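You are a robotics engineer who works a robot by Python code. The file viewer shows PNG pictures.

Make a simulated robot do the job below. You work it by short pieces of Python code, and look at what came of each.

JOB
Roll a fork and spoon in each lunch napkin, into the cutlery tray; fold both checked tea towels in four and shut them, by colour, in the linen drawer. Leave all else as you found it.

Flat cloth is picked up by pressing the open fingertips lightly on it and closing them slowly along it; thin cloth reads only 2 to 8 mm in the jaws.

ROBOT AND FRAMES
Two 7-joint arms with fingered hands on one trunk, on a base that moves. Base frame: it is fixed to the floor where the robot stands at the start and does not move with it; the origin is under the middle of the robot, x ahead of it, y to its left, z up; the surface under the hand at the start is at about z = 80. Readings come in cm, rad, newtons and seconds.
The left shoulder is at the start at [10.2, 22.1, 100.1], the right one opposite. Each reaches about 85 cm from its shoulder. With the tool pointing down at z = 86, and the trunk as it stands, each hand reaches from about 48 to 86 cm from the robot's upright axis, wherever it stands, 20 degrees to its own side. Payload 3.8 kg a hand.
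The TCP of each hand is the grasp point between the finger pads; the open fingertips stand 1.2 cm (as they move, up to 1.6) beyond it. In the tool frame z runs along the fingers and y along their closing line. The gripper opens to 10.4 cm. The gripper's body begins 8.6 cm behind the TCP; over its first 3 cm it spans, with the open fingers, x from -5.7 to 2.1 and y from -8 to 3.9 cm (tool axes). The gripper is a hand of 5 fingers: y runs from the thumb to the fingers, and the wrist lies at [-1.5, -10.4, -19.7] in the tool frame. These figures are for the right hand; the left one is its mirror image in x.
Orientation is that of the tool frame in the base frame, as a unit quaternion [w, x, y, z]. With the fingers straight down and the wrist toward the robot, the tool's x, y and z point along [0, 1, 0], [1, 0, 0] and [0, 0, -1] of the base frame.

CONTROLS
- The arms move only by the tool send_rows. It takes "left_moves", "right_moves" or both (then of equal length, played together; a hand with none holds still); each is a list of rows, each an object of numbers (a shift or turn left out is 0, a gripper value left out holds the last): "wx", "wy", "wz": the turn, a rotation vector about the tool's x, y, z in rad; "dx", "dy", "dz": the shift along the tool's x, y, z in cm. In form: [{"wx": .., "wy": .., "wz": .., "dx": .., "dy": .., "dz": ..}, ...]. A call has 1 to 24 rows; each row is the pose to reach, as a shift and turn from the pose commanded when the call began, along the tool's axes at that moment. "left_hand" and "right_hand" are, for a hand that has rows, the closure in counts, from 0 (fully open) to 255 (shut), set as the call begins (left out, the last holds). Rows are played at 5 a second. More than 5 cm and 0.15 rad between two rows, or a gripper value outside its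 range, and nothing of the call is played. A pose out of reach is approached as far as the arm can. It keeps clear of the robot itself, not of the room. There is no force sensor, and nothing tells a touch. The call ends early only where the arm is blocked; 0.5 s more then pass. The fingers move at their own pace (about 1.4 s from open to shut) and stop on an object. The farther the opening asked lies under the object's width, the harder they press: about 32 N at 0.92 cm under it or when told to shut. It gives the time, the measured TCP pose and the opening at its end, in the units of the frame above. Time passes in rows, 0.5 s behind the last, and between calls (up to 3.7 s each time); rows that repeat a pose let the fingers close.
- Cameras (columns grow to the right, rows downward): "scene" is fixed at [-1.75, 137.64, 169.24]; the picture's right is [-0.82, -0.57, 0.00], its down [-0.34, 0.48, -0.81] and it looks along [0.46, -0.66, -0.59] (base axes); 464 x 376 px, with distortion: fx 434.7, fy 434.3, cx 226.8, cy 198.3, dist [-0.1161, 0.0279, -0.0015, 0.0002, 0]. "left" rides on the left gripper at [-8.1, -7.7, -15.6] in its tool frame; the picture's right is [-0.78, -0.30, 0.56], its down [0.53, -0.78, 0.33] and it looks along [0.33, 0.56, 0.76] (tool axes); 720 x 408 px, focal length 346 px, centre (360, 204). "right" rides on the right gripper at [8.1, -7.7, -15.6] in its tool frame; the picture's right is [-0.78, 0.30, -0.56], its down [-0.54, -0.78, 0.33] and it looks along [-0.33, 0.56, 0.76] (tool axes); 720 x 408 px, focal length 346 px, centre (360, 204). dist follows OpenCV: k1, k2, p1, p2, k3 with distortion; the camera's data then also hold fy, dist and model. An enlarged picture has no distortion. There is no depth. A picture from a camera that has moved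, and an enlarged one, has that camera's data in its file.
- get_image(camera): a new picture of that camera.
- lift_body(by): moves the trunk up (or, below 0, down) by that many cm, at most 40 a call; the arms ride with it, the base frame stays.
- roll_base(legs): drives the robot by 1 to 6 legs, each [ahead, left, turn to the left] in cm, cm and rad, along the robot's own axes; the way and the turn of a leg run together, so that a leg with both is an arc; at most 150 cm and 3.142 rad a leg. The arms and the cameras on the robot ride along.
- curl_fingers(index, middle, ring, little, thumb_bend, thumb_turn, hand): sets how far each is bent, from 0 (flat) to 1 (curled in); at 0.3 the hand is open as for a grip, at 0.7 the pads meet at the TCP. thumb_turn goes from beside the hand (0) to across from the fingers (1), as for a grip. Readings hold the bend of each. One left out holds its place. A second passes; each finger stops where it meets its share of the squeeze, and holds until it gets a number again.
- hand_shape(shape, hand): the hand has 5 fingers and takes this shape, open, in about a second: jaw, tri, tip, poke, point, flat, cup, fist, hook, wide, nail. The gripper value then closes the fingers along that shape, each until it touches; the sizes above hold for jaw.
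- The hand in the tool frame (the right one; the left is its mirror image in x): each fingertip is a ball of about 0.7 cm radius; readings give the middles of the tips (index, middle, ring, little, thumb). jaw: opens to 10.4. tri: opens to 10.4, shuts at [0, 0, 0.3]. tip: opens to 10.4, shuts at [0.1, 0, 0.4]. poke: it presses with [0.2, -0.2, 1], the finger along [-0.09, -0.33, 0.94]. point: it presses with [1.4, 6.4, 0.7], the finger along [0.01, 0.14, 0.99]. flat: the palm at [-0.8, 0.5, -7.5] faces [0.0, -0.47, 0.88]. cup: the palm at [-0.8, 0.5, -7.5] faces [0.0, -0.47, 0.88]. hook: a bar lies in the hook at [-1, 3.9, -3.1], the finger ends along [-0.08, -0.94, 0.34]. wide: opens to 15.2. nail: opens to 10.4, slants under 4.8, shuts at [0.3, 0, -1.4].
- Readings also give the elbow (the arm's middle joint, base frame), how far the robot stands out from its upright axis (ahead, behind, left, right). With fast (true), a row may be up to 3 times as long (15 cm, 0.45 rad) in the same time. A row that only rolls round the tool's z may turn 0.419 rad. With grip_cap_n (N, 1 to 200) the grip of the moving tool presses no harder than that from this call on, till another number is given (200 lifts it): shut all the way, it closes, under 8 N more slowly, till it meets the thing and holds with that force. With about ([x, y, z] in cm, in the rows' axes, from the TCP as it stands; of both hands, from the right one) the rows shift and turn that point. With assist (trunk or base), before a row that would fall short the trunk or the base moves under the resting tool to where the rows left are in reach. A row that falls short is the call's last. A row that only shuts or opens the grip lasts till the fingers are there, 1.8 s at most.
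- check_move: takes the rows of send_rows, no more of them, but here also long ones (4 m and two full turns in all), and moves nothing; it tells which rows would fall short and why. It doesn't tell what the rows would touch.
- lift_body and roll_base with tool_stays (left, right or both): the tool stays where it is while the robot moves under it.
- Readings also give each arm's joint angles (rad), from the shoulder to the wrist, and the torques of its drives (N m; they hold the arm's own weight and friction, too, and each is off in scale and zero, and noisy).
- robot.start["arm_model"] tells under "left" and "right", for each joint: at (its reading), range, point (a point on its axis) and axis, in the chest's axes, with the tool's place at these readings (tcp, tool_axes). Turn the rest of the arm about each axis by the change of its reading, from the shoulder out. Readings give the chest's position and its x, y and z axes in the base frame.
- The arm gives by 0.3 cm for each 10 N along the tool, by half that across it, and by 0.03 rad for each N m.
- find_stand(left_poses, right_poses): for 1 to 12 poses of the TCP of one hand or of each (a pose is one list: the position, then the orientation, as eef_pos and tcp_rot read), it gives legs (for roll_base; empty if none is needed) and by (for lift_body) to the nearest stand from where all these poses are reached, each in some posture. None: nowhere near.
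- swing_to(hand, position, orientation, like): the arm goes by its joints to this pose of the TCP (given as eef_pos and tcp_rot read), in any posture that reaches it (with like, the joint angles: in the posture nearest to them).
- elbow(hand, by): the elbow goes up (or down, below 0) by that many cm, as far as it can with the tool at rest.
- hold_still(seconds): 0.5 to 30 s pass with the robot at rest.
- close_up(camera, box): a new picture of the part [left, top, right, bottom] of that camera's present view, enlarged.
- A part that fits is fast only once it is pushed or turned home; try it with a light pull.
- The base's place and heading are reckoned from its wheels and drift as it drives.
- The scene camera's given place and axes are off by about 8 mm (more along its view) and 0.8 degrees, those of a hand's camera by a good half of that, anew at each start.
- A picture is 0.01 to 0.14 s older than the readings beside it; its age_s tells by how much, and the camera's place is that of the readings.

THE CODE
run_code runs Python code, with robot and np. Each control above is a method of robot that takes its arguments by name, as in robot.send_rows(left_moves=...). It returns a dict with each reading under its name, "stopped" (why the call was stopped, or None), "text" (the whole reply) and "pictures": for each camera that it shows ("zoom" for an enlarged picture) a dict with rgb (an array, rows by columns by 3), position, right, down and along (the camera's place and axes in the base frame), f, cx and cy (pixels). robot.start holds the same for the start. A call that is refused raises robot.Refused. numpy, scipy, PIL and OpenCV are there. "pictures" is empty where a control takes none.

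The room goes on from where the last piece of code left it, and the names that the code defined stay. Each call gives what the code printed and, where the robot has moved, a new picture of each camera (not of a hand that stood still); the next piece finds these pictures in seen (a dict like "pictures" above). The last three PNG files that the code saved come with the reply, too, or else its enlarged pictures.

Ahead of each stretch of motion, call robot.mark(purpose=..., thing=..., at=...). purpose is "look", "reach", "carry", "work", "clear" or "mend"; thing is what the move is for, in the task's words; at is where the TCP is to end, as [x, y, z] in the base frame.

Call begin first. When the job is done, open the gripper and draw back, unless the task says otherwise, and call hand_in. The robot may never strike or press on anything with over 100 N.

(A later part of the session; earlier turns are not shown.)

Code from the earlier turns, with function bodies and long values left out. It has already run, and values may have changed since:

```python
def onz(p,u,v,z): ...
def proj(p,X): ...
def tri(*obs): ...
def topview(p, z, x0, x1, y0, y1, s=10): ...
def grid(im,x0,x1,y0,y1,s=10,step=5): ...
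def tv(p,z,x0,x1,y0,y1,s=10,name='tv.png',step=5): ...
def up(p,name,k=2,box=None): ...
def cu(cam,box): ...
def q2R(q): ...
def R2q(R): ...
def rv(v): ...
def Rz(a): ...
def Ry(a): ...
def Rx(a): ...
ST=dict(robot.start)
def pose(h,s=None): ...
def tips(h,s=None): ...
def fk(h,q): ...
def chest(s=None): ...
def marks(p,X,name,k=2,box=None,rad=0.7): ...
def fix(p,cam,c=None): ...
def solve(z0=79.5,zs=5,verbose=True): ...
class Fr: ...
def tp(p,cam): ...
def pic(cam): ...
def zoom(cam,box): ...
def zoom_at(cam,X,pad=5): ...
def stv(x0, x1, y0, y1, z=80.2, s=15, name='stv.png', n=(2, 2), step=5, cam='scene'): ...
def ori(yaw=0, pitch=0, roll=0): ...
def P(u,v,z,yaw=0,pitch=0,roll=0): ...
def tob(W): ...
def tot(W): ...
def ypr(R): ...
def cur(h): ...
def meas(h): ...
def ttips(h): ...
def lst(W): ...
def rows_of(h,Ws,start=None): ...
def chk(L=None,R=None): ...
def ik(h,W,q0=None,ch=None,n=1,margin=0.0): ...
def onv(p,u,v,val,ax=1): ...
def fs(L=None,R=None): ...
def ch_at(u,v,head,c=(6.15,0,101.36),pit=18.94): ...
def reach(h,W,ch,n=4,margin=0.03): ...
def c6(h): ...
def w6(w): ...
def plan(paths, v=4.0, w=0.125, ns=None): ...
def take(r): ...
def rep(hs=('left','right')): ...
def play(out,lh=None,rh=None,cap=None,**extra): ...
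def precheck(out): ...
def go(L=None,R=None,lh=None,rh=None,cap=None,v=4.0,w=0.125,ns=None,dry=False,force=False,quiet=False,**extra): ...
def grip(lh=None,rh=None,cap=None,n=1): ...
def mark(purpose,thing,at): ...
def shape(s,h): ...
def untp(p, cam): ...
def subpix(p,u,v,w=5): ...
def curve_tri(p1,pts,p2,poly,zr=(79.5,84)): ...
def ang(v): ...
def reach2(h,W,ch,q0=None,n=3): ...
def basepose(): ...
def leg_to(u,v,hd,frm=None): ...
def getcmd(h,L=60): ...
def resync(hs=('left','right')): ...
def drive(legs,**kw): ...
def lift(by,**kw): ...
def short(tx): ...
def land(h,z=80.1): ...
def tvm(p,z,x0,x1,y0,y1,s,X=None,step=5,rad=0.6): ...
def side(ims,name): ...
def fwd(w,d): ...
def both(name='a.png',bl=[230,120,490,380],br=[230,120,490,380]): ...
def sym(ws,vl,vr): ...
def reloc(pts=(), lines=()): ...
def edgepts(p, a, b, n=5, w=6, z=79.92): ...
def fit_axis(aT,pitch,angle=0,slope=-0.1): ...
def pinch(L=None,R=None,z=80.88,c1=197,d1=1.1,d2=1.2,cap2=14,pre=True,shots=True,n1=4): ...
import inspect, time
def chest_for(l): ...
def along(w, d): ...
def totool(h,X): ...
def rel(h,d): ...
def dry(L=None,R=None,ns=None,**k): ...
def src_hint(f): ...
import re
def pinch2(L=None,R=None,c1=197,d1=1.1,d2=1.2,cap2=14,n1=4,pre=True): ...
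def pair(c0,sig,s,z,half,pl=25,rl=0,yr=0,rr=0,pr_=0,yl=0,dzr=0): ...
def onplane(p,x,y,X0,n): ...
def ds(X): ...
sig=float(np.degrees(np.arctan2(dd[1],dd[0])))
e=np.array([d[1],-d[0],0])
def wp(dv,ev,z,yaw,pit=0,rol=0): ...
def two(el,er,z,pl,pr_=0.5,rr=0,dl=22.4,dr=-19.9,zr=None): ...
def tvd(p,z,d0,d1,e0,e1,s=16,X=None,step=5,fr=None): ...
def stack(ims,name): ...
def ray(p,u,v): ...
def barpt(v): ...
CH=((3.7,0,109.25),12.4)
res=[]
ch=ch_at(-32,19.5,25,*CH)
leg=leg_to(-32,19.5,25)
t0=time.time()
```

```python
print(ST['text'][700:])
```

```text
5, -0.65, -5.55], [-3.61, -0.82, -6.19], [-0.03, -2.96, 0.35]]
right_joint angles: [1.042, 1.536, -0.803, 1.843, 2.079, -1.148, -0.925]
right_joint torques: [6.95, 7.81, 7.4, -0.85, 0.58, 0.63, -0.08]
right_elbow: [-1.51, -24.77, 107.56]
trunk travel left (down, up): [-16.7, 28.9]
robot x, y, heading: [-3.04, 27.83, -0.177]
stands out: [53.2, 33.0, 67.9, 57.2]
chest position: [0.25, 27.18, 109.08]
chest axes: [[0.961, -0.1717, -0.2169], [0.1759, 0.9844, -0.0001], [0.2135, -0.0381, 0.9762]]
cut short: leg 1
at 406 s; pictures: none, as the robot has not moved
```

```python
leg=leg_to(-32,19.5,25); print(leg)
t0=time.time()
try: drive([leg])
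except Exception as ex: print('ERR',ex)
print(time.time()-t0,ST['left_joint angles'],ST['text'][-120:])
```

```text
[2.744200200420125, -7.987893137005366, 0.4365164038411126]
stopped None base [-32.05  19.34  25.09] t 408.2
left at [-61.14  75.95  73.33] [25.1 38.1 14.9] err [-0.09  0.04  0.03] w 4.23 tipz [74.6  74.97 77.59 78.24 71.33] elbow [-54.  65. 105.]
right at [24.6   8.62 89.11] [88.8  1.8 -0. ] err [-0.05  0.08  0.06] w 4.28 tipz [88.87 88.76 94.64 95.27 88.66] elbow [ -1. -23. 108.]
6.181647062301636 [-1.155, 1.358, -0.915, 1.19, 1.778, 2.012, 0.182] tion: [3.25, 20.8, 109.12]
chest axes: [[0.9433, 0.2514, -0.2169], [-0.2577, 0.9662, -0.0007], [0.2094, 0.0566, 0.9762]]
at 408 s; pictures: scene, right, left
```

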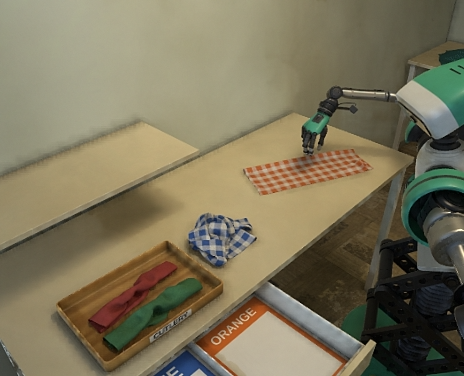

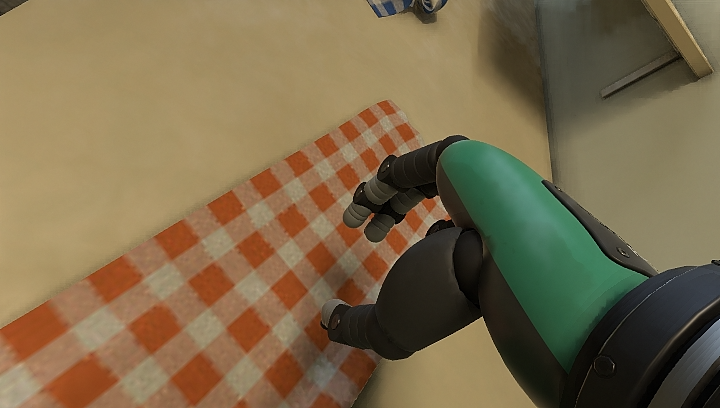

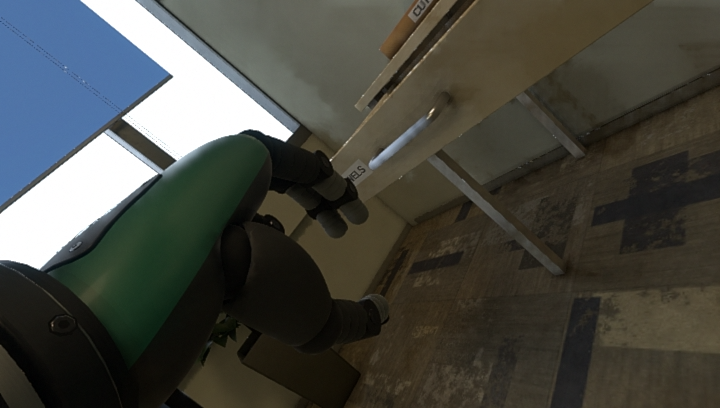

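```python
tgt=wp(0.3,-1,88,sig-90); print(tgt)
opts={
'a':[(-50,81,75,25,36,15),(-40,85,85,25,28,15),(-20,90,97,20,22,10),(10,70,99,5,15,5),(18,40,95,-15,5,0),tgt],
'b':[(-48,82,74,25,38,15),(-40,86,84,25,35,15),(-20,88,95,25,35,15),(10,68,99,10,25,5),(18,40,95,-15,5,0),tgt],
'c':[(-50,83,76,25,25,15),(-40,87,86,25,15,15),(-20,85,95,15,10,10),(8,65,97,0,5,5),(18,40,95,-15,5,0),tgt],
'd':[(-48,82,74,25,38,15),(-40,86,84,25,40,20),(-15,90,97,25,40,25),(10,68,99,10,25,5),(18,40,95,-15,5,0),tgt],
}
for k_,v_ in opts.items():
    print(k_,dry(L=v_[:4],ns=[3,4,6,8])[:230]); print('   ',dry(L=v_,ns=[3,4,6,8,7,7])[:230])
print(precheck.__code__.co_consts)
```

```text
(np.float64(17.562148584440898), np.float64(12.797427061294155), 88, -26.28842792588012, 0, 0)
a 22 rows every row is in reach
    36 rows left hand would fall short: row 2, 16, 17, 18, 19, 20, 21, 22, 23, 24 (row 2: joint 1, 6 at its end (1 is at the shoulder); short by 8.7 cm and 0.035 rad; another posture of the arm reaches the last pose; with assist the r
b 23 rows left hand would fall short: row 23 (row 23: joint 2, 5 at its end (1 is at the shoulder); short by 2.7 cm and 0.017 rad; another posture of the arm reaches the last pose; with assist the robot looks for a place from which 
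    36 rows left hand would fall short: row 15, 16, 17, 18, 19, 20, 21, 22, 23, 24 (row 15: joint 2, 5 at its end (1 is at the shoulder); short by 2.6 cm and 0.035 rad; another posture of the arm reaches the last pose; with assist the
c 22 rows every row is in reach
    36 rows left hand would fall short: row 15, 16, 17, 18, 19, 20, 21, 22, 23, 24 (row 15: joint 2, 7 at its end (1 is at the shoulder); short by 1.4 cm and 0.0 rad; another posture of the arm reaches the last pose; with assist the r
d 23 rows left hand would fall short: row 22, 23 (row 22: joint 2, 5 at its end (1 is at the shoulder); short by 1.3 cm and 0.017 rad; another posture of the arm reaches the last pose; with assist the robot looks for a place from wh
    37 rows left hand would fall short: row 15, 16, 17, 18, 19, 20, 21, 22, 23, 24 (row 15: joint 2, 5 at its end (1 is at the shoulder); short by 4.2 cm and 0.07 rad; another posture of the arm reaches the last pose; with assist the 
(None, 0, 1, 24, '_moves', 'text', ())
at 408 s; pictures: scene
```

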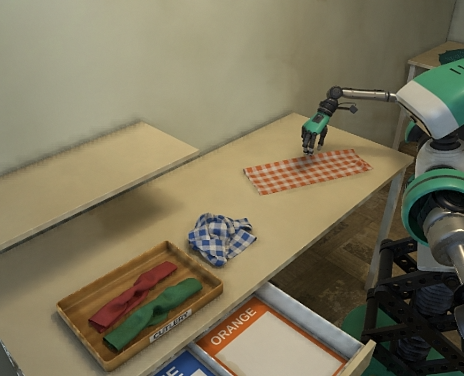

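```python
Lw=[(-50,81,75,25,36,15),(-41,85,86,25,28,15),(-27,87,98,20,22,10)]
Rw=[(27,7.5,89.5,103,1,0),(30,6,89.5,125,0.5,0),wp(0.3,17,88,sig+90,0.5)]
s=dry(L=Lw,R=Rw,ns=[3,4,5]); print(s)
mark('reach','middle of the orange tea towel',wp(0.3,0.9,81,0)[:3])
if 'every row' in s: go(L=Lw,R=Rw,ns=[3,4,5],rh=146,lh=130)
print(ST['left_joint angles'],ST['right_joint angles'])
```

```text
12 rows left hand would fall short: row 9, 10, 11, 12 (row 9: joint 2 at its end (1 is at the shoulder); short by 1.5 cm and 0.017 rad; another posture of the arm reaches the last pose; with assist the robot looks for a place from which the rows are in reach)
[-1.155, 1.358, -0.915, 1.19, 1.778, 2.012, 0.182] [1.044, 1.536, -0.803, 1.843, 2.079, -1.148, -0.925]
at 408 s; pictures: scene
```

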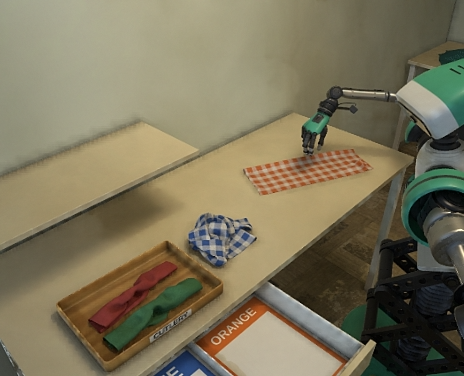

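```python
Lw=opts['a'][:3]
s=dry(L=Lw,R=Rw,ns=[3,4,6]); print(s)
if 'every row' in s: go(L=Lw,R=Rw,ns=[3,4,6],rh=146,lh=130)
print(ST['left_joint angles'],ST['right_joint angles'])
def to_base(w):
    bu,bv,hd=basepose(); x,y,h=ST['robot x, y, heading']; th=h-np.radians(hd)
    Rz_=np.array([[np.cos(th),-np.sin(th),0],[np.sin(th),np.cos(th),0],[0,0,1]])
    p=Rz_@np.array([w[0]-bu,w[1]-bv,w[2]])+np.array([x,y,0])
    Rm=ori(*w[3:]); Rm=np.array(Rm if np.shape(Rm)==(3,3) else Rm.as_matrix())
    from scipy.spatial.transform import Rotation as RR
    q=RR.from_matrix(Rz_@Rm).as_quat(); return [float(a) for a in p],[float(q[3]),float(q[0]),float(q[1]),float(q[2])]
print(to_base(c6('left')),ST['left_eef_pos'],ST['left_tcp_rot'])
```

```text
13 rows every row is in reach
left at [-20.04  89.94  96.92] [19.9 22.  10.1] err [-0.04 -0.06 -0.08] w 4.91 tipz [ 97.61  97.96 102.09 102.86  95.38] elbow [-46.  58. 130.]
right at [33.67  4.74 88.03] [153.4   0.4   0.2] err [-0.03 -0.09  0.03] w 4.37 tipz [87.72 87.6  93.57 94.2  87.73] elbow [ 12.  -7. 108.]
[0.463, 2.538, -1.072, 1.951, 1.072, 0.49, 0.881] [1.77, 0.848, -1.546, 0.745, 2.053, -2.007, -2.231]
([24.220585485289863, 87.31447601839005, 96.99999999999996], [0.05687338329519811, 0.6167042365261217, 0.7590947298415996, 0.20054050476150587]) [24.17, 87.26, 96.92] [0.056, 0.617, 0.759, 0.201]
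at 413 s; pictures: scene, right, left
```

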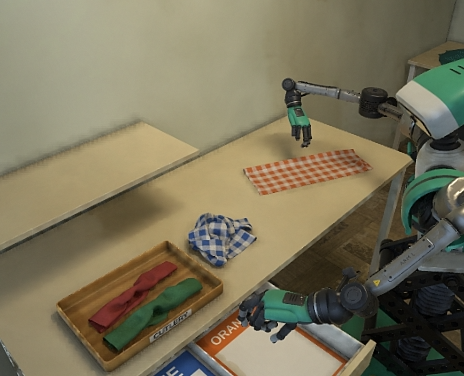

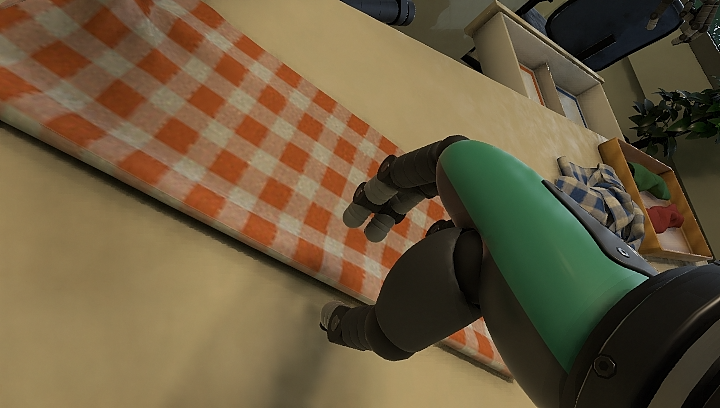

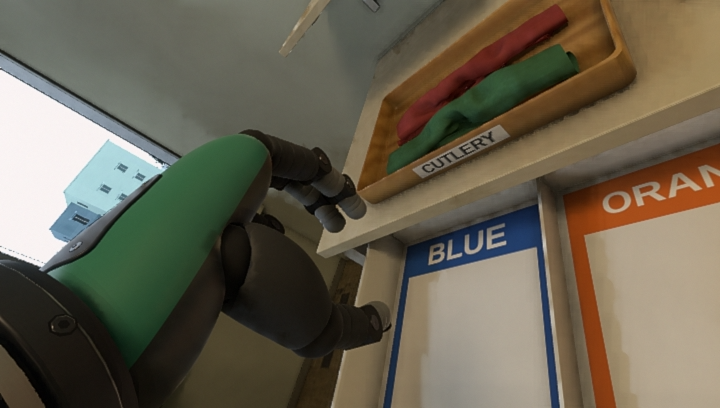

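```python
pl=pic('left'); pr=pic('right'); PL_drawer=pl
zr=zoom('right',[460,0,720,150]); up(zr,'a.png',k=2)
zd=zoom('scene',[120,250,380,376])
stack([tvm(pl,68.5,-20,8,72,124,16),tvm(zd,68.5,-20,8,72,124,16)],'t.png')
o_,d_=ray(pr,600,60); print(o_,d_)
for x_,y_ in [(550,25),(600,72),(660,15),(490,5),(603,82)]:
    o_,d_=ray(pr,x_,y_); print((x_,y_),d_.round(2),[ (o_+d_*(vv-o_[1])/d_[1]).round(0) for vv in (61,121,160,200)])
```

```text
[ 37.31  -6.25 104.05] [-0.52  0.83 -0.17]
(550, 25) [-0.62  0.75 -0.22] [array([-18.,  61.,  85.]), array([-68., 121.,  67.]), array([-101.,  160.,   56.]), array([-134.,  200.,   45.])]
(600, 72) [-0.5   0.84 -0.19] [array([-3., 61., 89.]), array([-38., 121.,  76.]), array([-62., 160.,  68.]), array([-85., 200.,  59.])]
(660, 15) [-0.54  0.84 -0.06] [array([-6., 61., 99.]), array([-45., 121.,  95.]), array([-71., 160.,  92.]), array([-96., 200.,  90.])]
(490, 5) [-0.7   0.65 -0.29] [array([-35.,  61.,  74.]), array([-100.,  121.,   48.]), array([-142.,  160.,   31.]), array([-185.,  200.,   13.])]
(603, 82) [-0.48  0.86 -0.19] [array([-1., 61., 89.]), array([-34., 121.,  76.]), array([-56., 160.,  67.]), array([-79., 200.,  58.])]
at 413 s; pictures: a.png, t.png
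```

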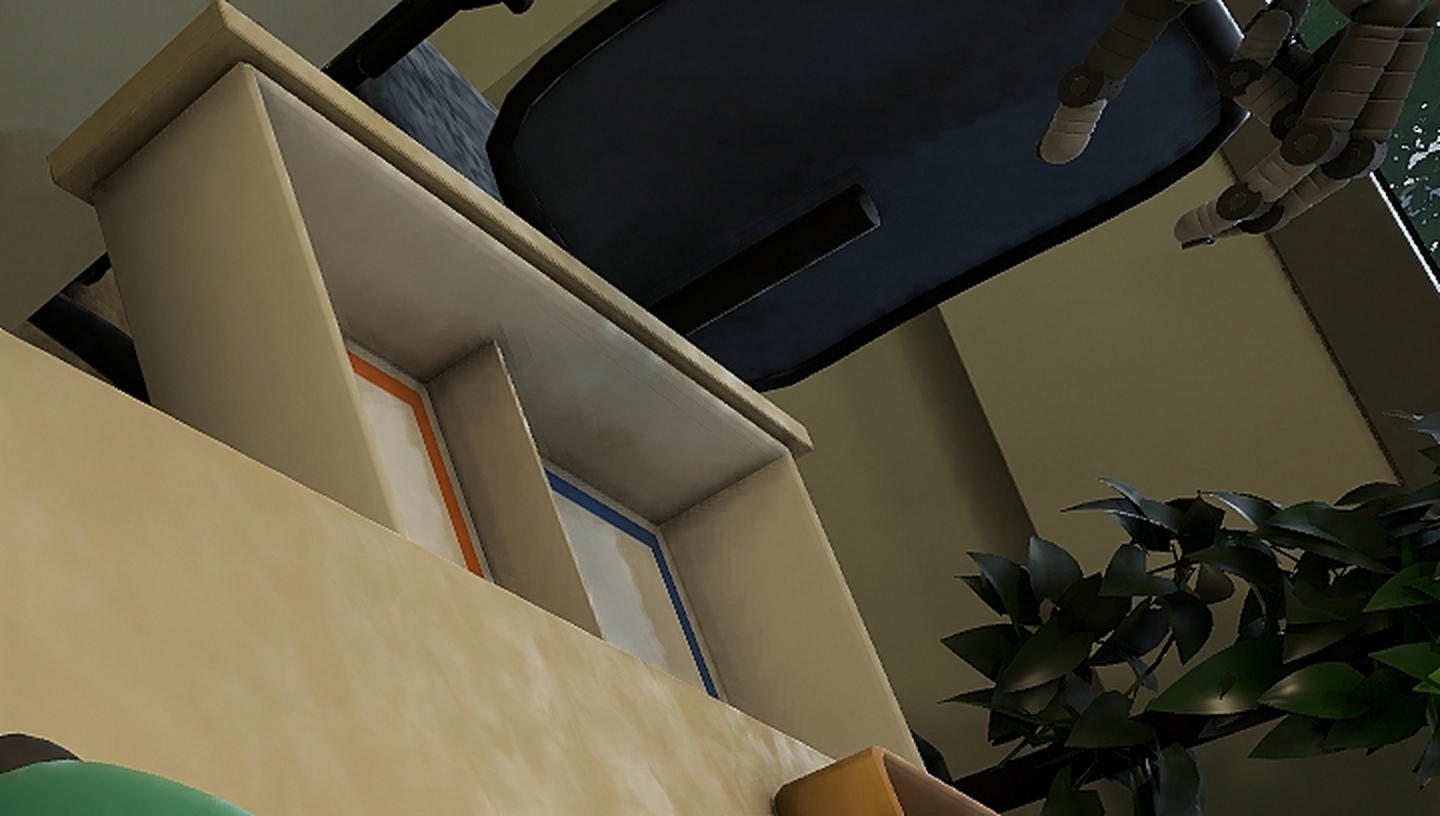

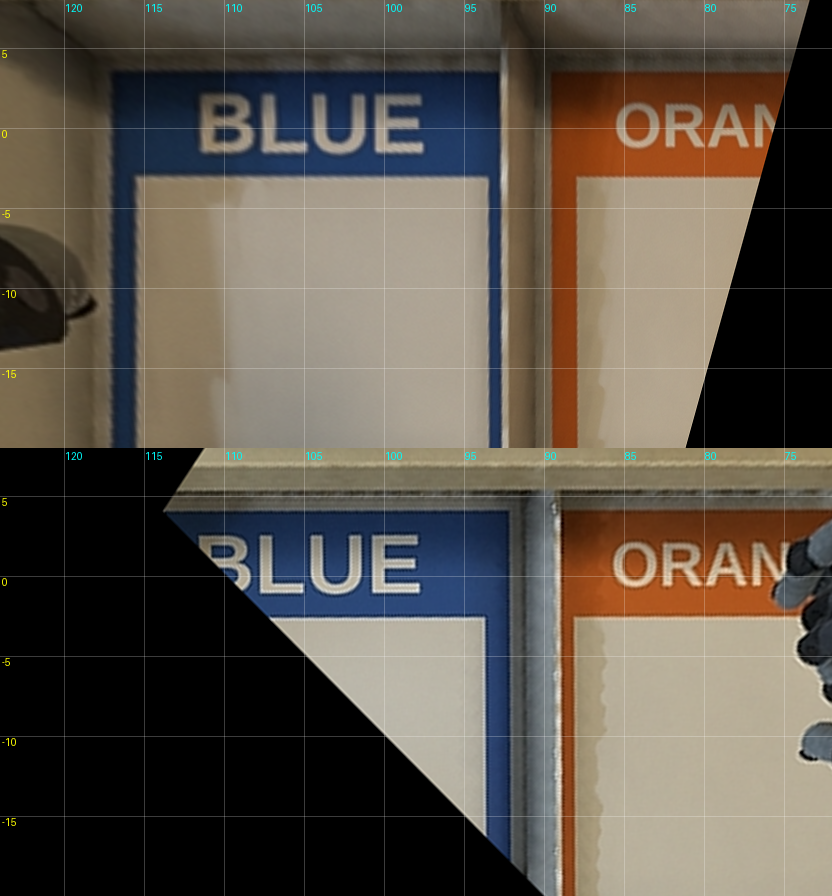

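```python
w_=wp(0.3,-2,96,sig-90,2); p_,q_=to_base(w_)
print(w_)
t0=time.time()
try:
    r=robot.swing_to(hand='left',position=p_,orientation=q_,like=[1.4,0.7,-1.3,2.2,1.0,-1.7,1.0]); take(r); resync(); rep()
except Exception as ex: print('ERR',ex)
print(time.time()-t0,ST['left_joint angles'],ST['stopped'])
pl=pic('left'); pr=pic('right'); zs=zoom('scene',[230,110,390,210])
stack([tvd(p,80.3,-30,30,-4,21,16) for p in (pl,pr,zs)],'t.png')
```

```text
(np.float64(16.665572684902386), np.float64(13.240317179005878), 96, -26.28842792588012, 2, 0)
left at [16.68 13.36 95.96] [-26.4   1.9  -0.2] err [ 0.02  0.12 -0.05] w 4.91 tipz [ 95.65  95.69 101.41 102.14  95.51] elbow [ -7.  49. 116.]
right at [33.77  4.81 87.99] [153.4   0.4   0.2] err [ 0.07 -0.   -0.01] w 4.37 tipz [87.68 87.56 93.53 94.16 87.69] elbow [ 12.  -6. 108.]
21.763064861297607 [2.072, -0.093, -1.599, 1.55, 1.342, -1.042, 0.887] None
at 419 s; pictures: scene, left, t.png
```

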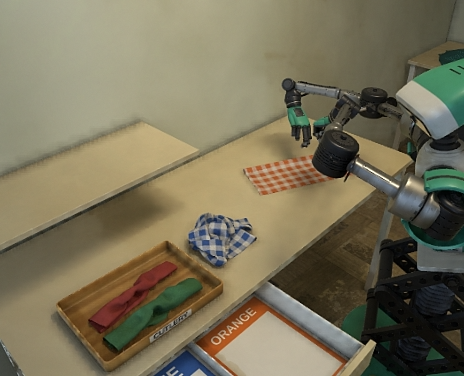

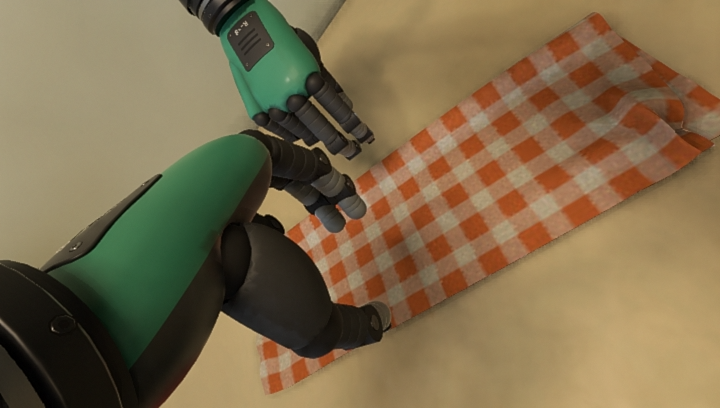

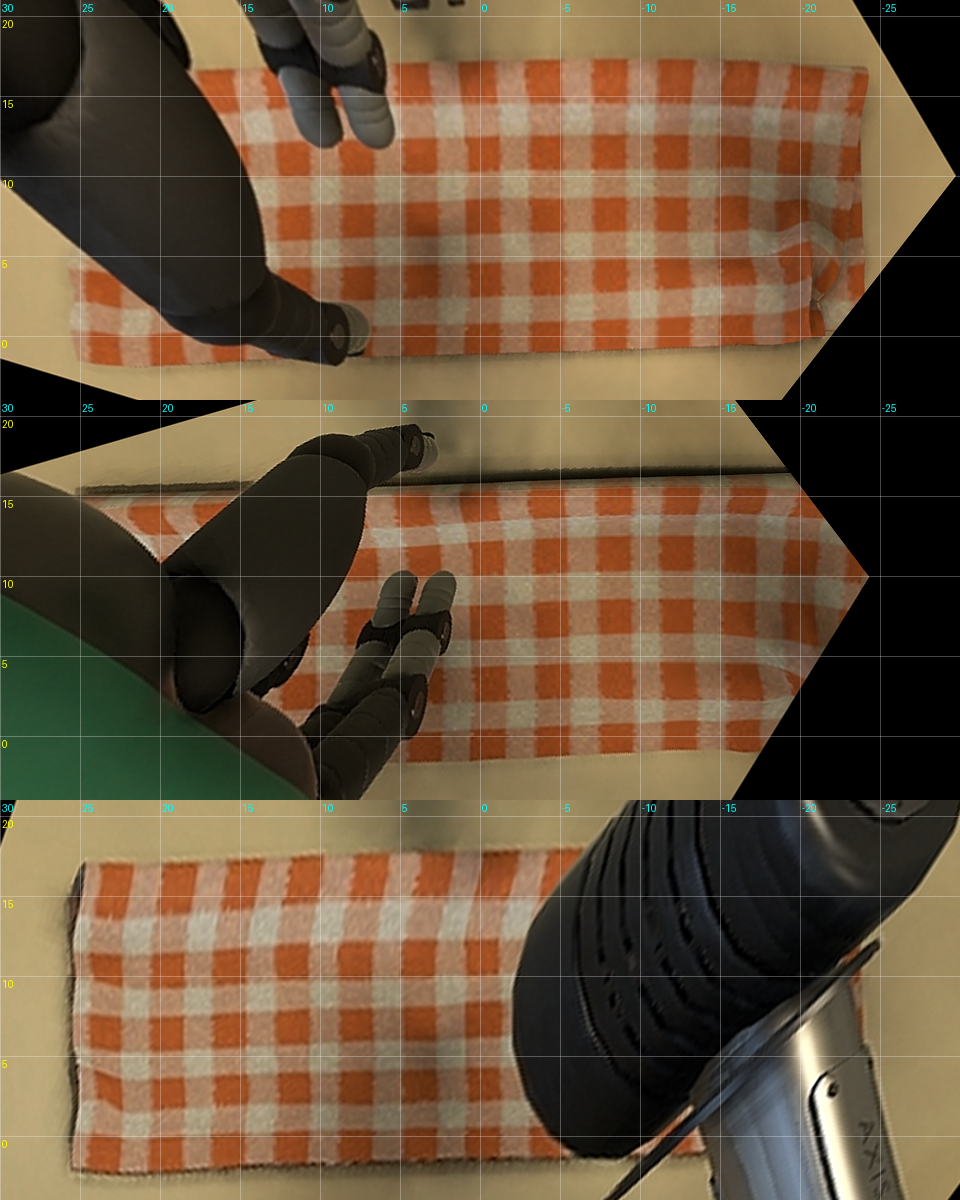

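```python
gl=wp(0.8,1.0,80.95,sig-90,2); gr=wp(0.9,14.65,80.95,sig+84,2)
Lw=[wp(0.8,0.6,87,sig-90,2),wp(0.8,1.0,83.2,sig-90,2)]; Rw=[wp(0.9,15.2,86,sig+86,1),wp(0.9,14.65,83.2,sig+84,2)]
print(dry(L=Lw+[gl],R=Rw+[gr],ns=[3,2,2]))
# the lift afterwards
print(dry(L=Lw+[gl,wp(0.8,2.4,95,sig-95,5),wp(0.8,2.4,110,sig-100,10)],R=Rw+[gr,wp(0.9,13.4,95,sig+65,0),wp(0.9,13.4,110,sig+45,0)],ns=[3,2,2,4,4]))
s=dry(L=Lw,R=Rw,ns=[3,2])
if 'every row' in s:
    go(L=Lw,R=Rw,ns=[3,2])
    pl=pic('left'); pr=pic('right')
    side([tvd(pl,80.2,-10,10,-5,21,24,X=land('left')),tvd(pr,80.2,-10,10,-5,21,24,X=land('right'))],'t.png')
```

```text
7 rows every row is in reach
15 rows every row is in reach
left at [19.73 12.37 83.16] [-26.4   1.9  -0.2] err [ 0.16  0.01 -0.04] w 4.91 tipz [82.85 82.89 88.61 89.34 82.71] elbow [ -6.  47. 105.]
right at [31.82  6.49 83.21] [147.8   2.    0.1] err [-0.04  0.08  0.01] w 4.37 tipz [82.99 82.86 88.73 89.36 82.82] elbow [ 11.  -9. 106.]
at 420 s; pictures: scene, right, left, t.png
```

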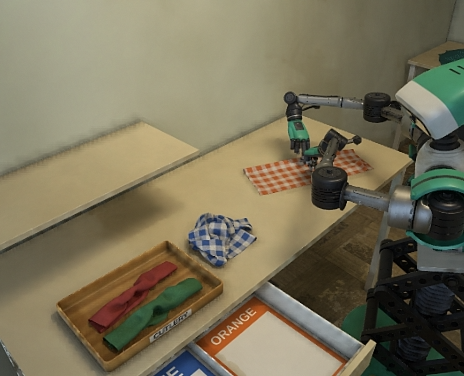

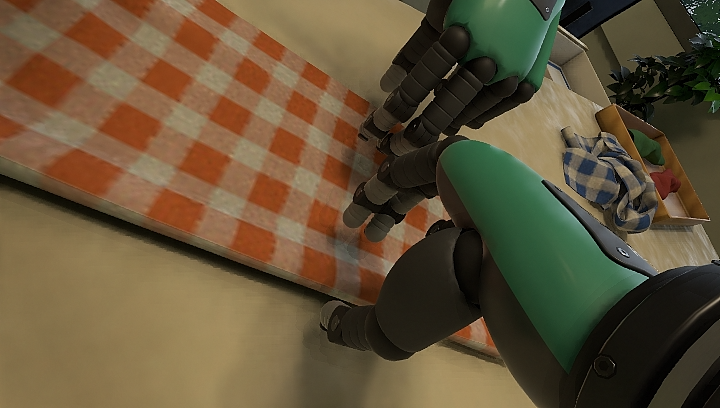

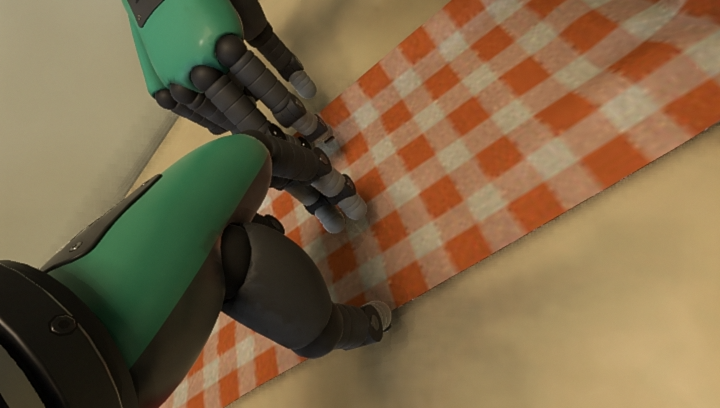

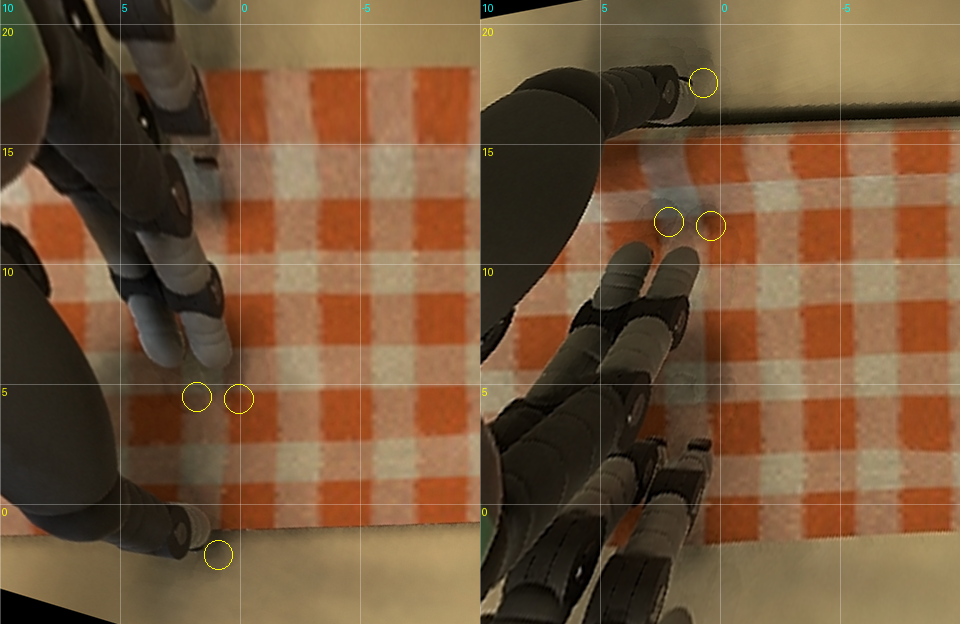

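```python
gl=wp(0.75,0.85,80.95,sig-90,2); gr=wp(0.85,14.6,80.95,sig+84,2)
pinch2(L=gl,R=gr,d1=1.0,d2=1.1,n1=5)
both('a.png')
```

```text
left at [19.31 12.38 81.21] [-26.4   2.   -0.4] err [-0.11 -0.    0.26] w 4.89 tipz [80.91 80.94 86.66 87.38 80.75] elbow [ -7.  47. 102.]
right at [31.84  6.52 81.28] [147.9   1.7  -0.1] err [0.05 0.14 0.33] w 4.42 tipz [81.03 80.92 86.81 87.45 80.93] elbow [ 11.  -8. 105.]
left at [20.48 11.91 81.21] [-26.4   2.7  -0.2] err [0.07 0.01 0.26] w 1.13 tipz [80.98 80.88 87.67 88.15 81.16] elbow [ -6.  46. 102.]
right at [30.81  7.2  81.1 ] [147.6   2.5  -0.3] err [-0.06  0.23  0.15] w 1.16 tipz [80.81 80.99 87.68 88.21 81.06] elbow [ 11.  -9. 105.]
[[-0.79, 1.16, 0.29], [0.79, 1.09, 0.38], [2.56, -0.34, -6.49], [3.74, -0.55, -6.99], [-0.03, -0.41, 0.03]]
[[0.86, 1.09, 0.33], [-0.77, 0.94, 0.16], [-2.43, -0.48, -6.59], [-3.69, -0.6, -7.12], [0.1, -0.53, 0.02]]
at 424 s; pictures: scene, right, left, a.png
```

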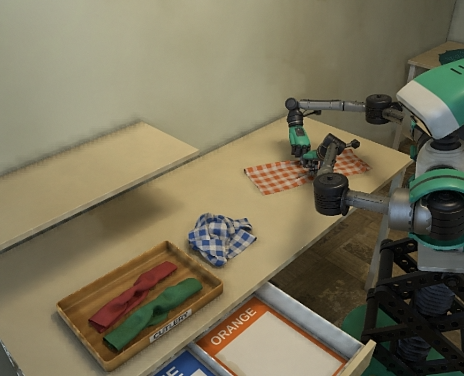

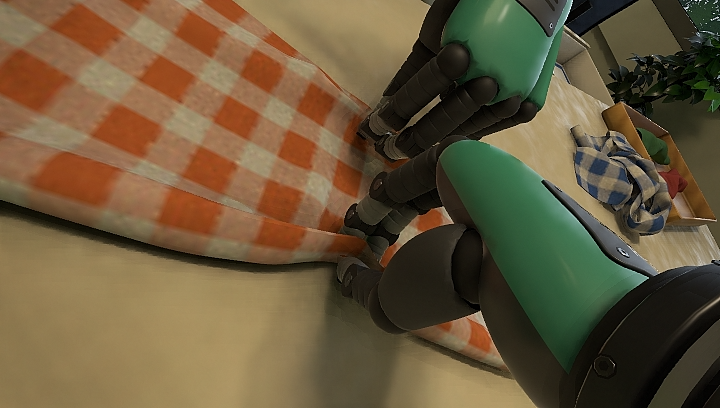

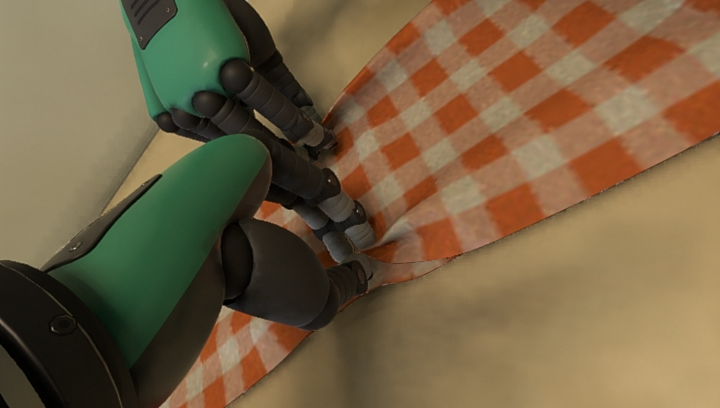

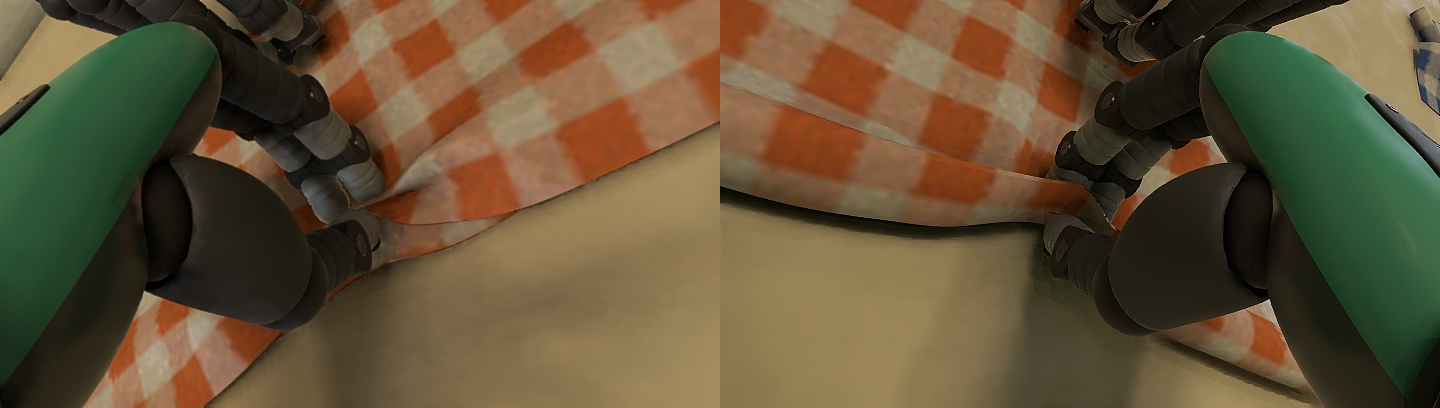

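```python
def off(w,de=0,dz=0,dyaw=0,dp=0):
    p=np.array(w[:3])+de*e; return (p[0],p[1],w[2]+dz,w[3]+dyaw,w[4]+dp,w[5])
mark('work','fold the orange tea towel in four',off(gl,1.1,28)[:3])
go(L=[off(gl,1.1,3.3)],R=[off(gr,-1.1,3.3,-2,-1)],ns=[4])
both('a.png'); print(ST['left_fingertips'],ST['right_fingertips'])
```

```text
left at [20.49 12.03 84.28] [-26.5   2.2   0. ] err [0.09 0.14 0.03] w 0.63 tipz [83.85 83.99 90.75 91.25 84.25] elbow [ -6.  46. 104.]
right at [30.71  6.98 84.22] [145.7   1.2   0.1] err [-0.09  0.11 -0.03] w 0.76 tipz [83.96 83.9  90.79 91.32 84.02] elbow [ 10. -10. 106.]
[[-0.87, 0.89, 0.46], [0.88, 0.87, 0.32], [2.56, -0.34, -6.49], [3.74, -0.55, -6.99], [-0.06, -0.28, 0.02]] [[0.79, 1.1, 0.28], [-0.9, 0.88, 0.34], [-2.43, -0.48, -6.59], [-3.69, -0.6, -7.12], [-0.05, -0.44, 0.19]]
at 426 s; pictures: scene, right, left, a.png
```

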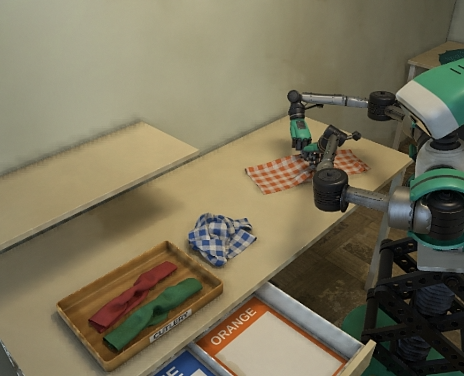

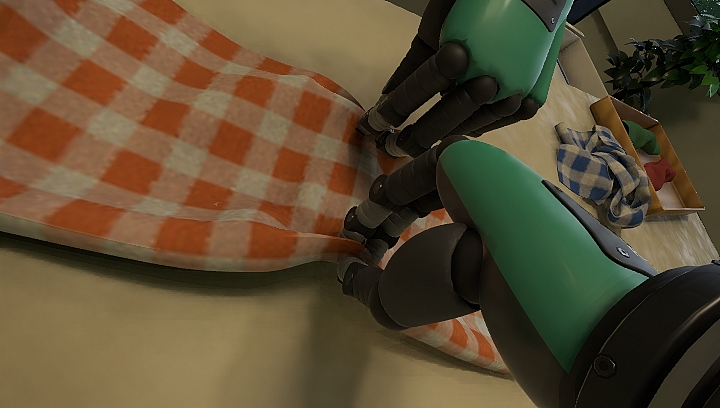

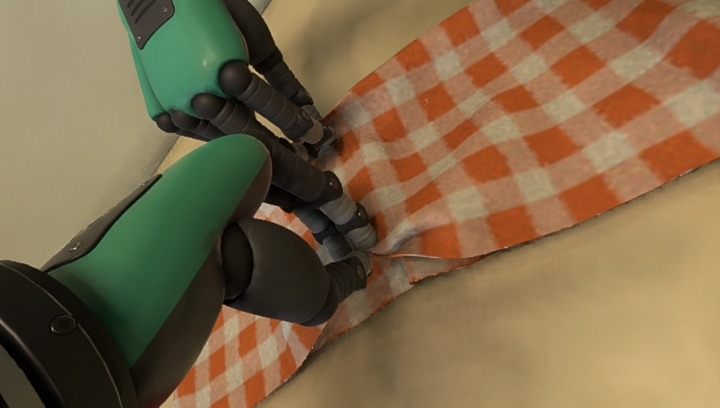

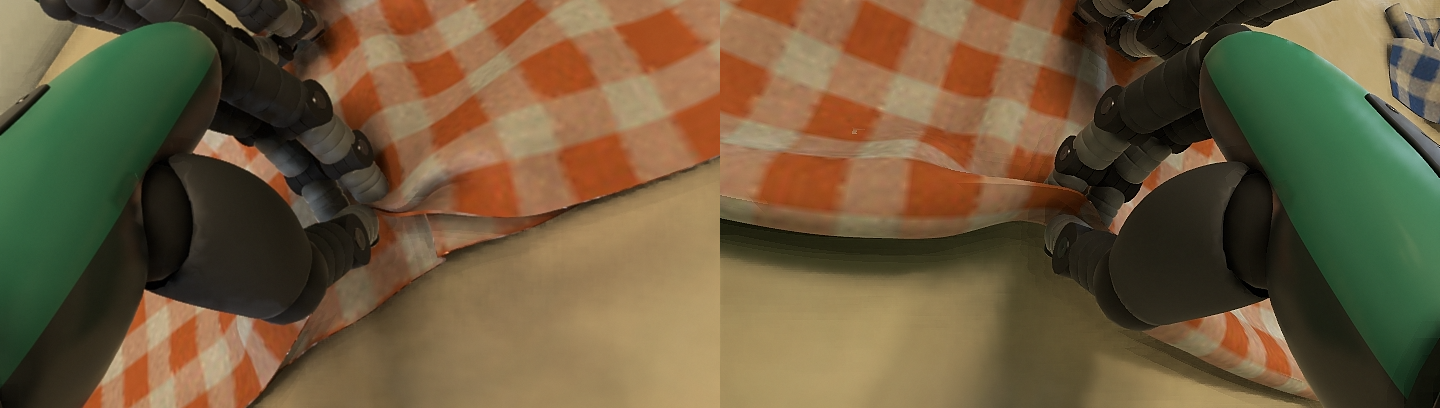

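```python
zl=zoom('left',[290,210,490,370]); up(zl,'a.png',k=2)
pl=pic('left')
tvd(pl,80.1,-12,14,-5,12,30,X=land('left')).save('t.png')
zs=zoom('scene',[270,135,330,195]); up(zs,'s.png',k=2)
```

```text
at 426 s; pictures: a.png, t.png, s.png
```

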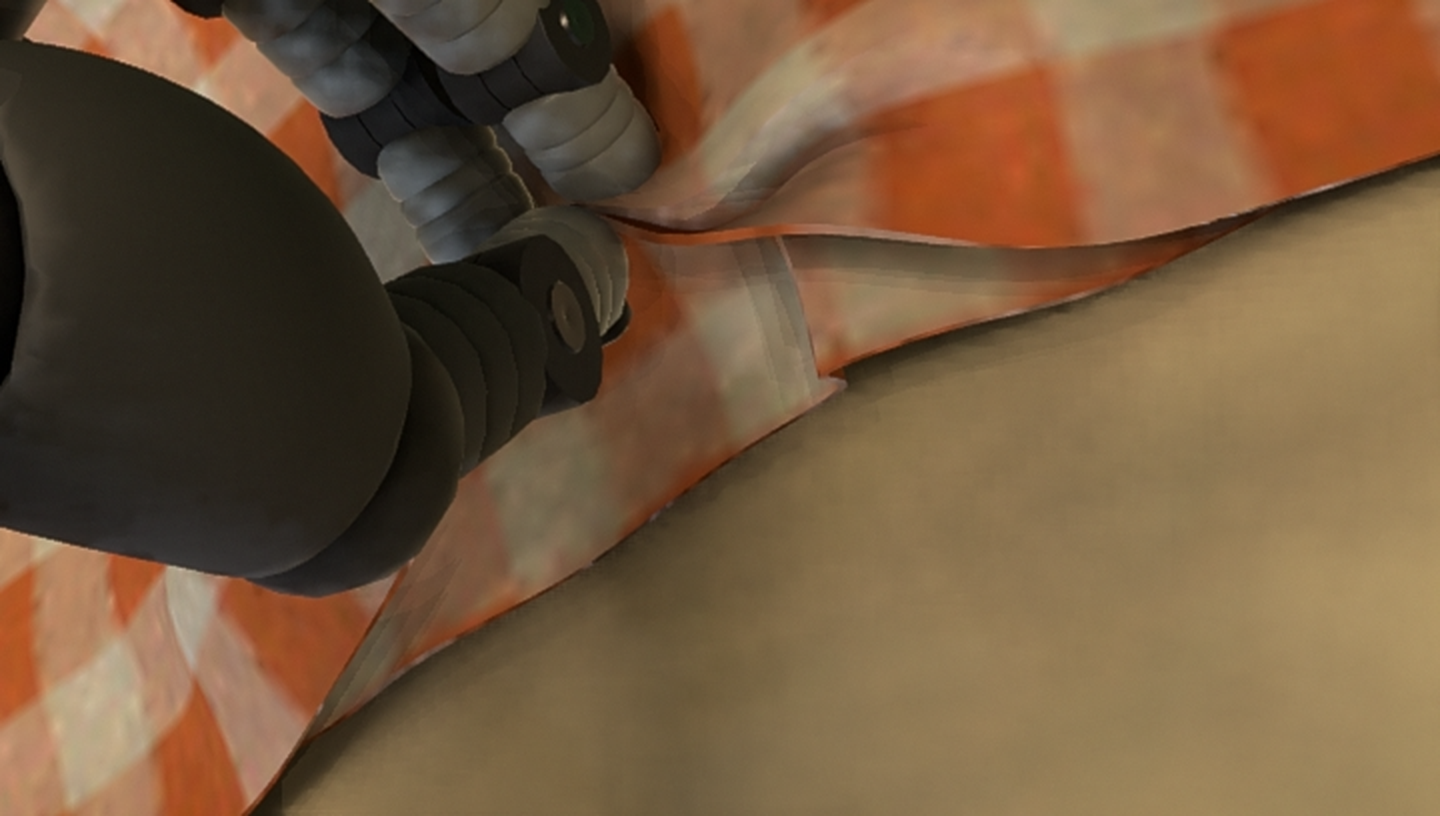

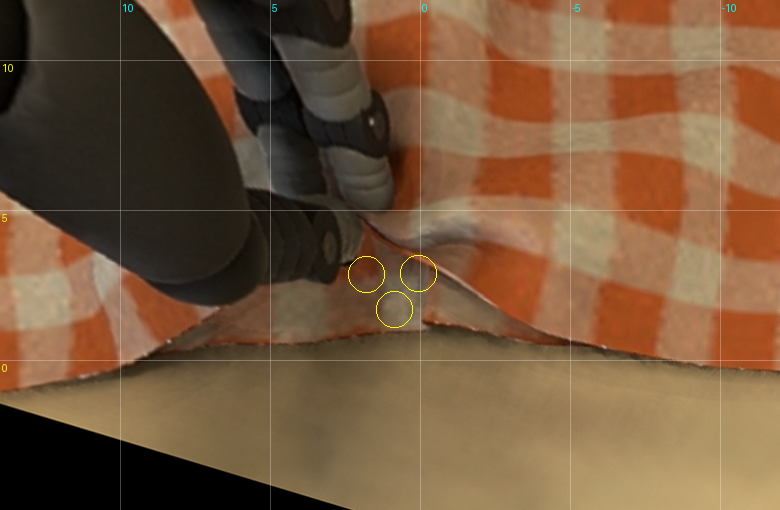

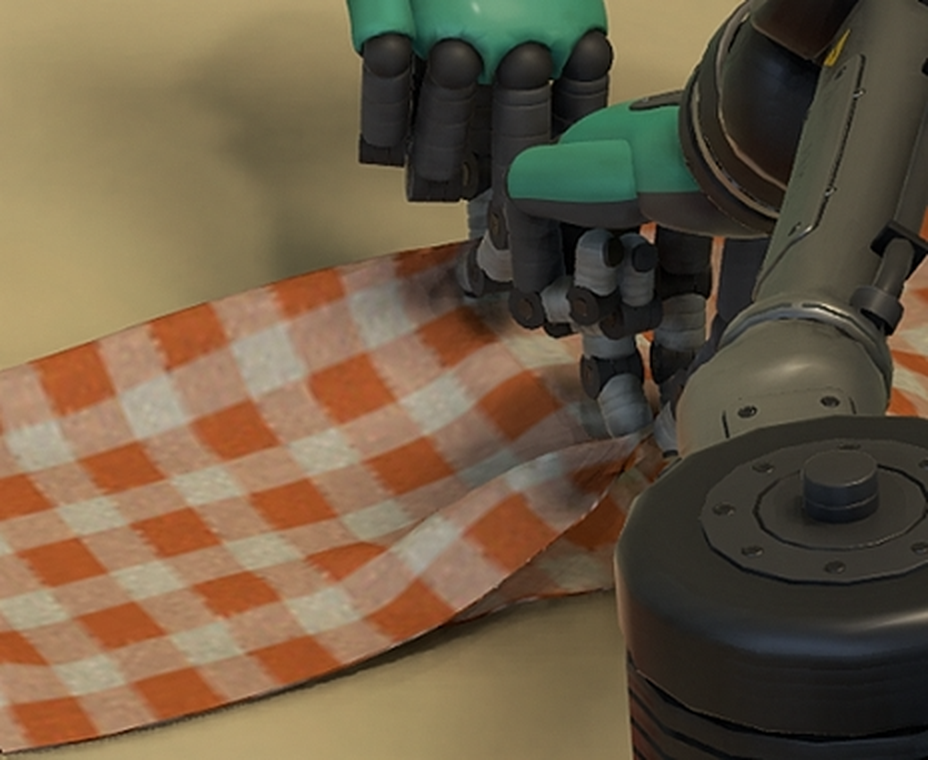

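```python
Lw=[off(gl,0.8,9,0,8)]; Rw=[off(gr,-1.1,9,-8,-2)]
s=dry(L=Lw,R=Rw,ns=[6]); print(s)
if 'every row' in s: go(L=Lw,R=Rw,ns=[6])
zl=zoom('left',[250,190,530,408]); up(zl,'a.png',k=2)
zs=zoom('scene',[235,120,375,205]); up(zs,'s.png',k=3)
```

```text
6 rows every row is in reach
left at [20.2  11.95 89.85] [-26.4  10.1   0.1] err [ 0.06 -0.08 -0.1 ] w 0.6 tipz [89.55 89.58 96.18 96.64 89.78] elbow [ -7.  49. 105.]
right at [30.66  6.88 89.96] [139.8   0.4   0.2] err [-0.15  0.01  0.01] w 0.67 tipz [89.48 89.62 96.54 97.06 89.77] elbow [ 10. -12. 108.]
at 428 s; pictures: scene, right, left, a.png, s.png
```

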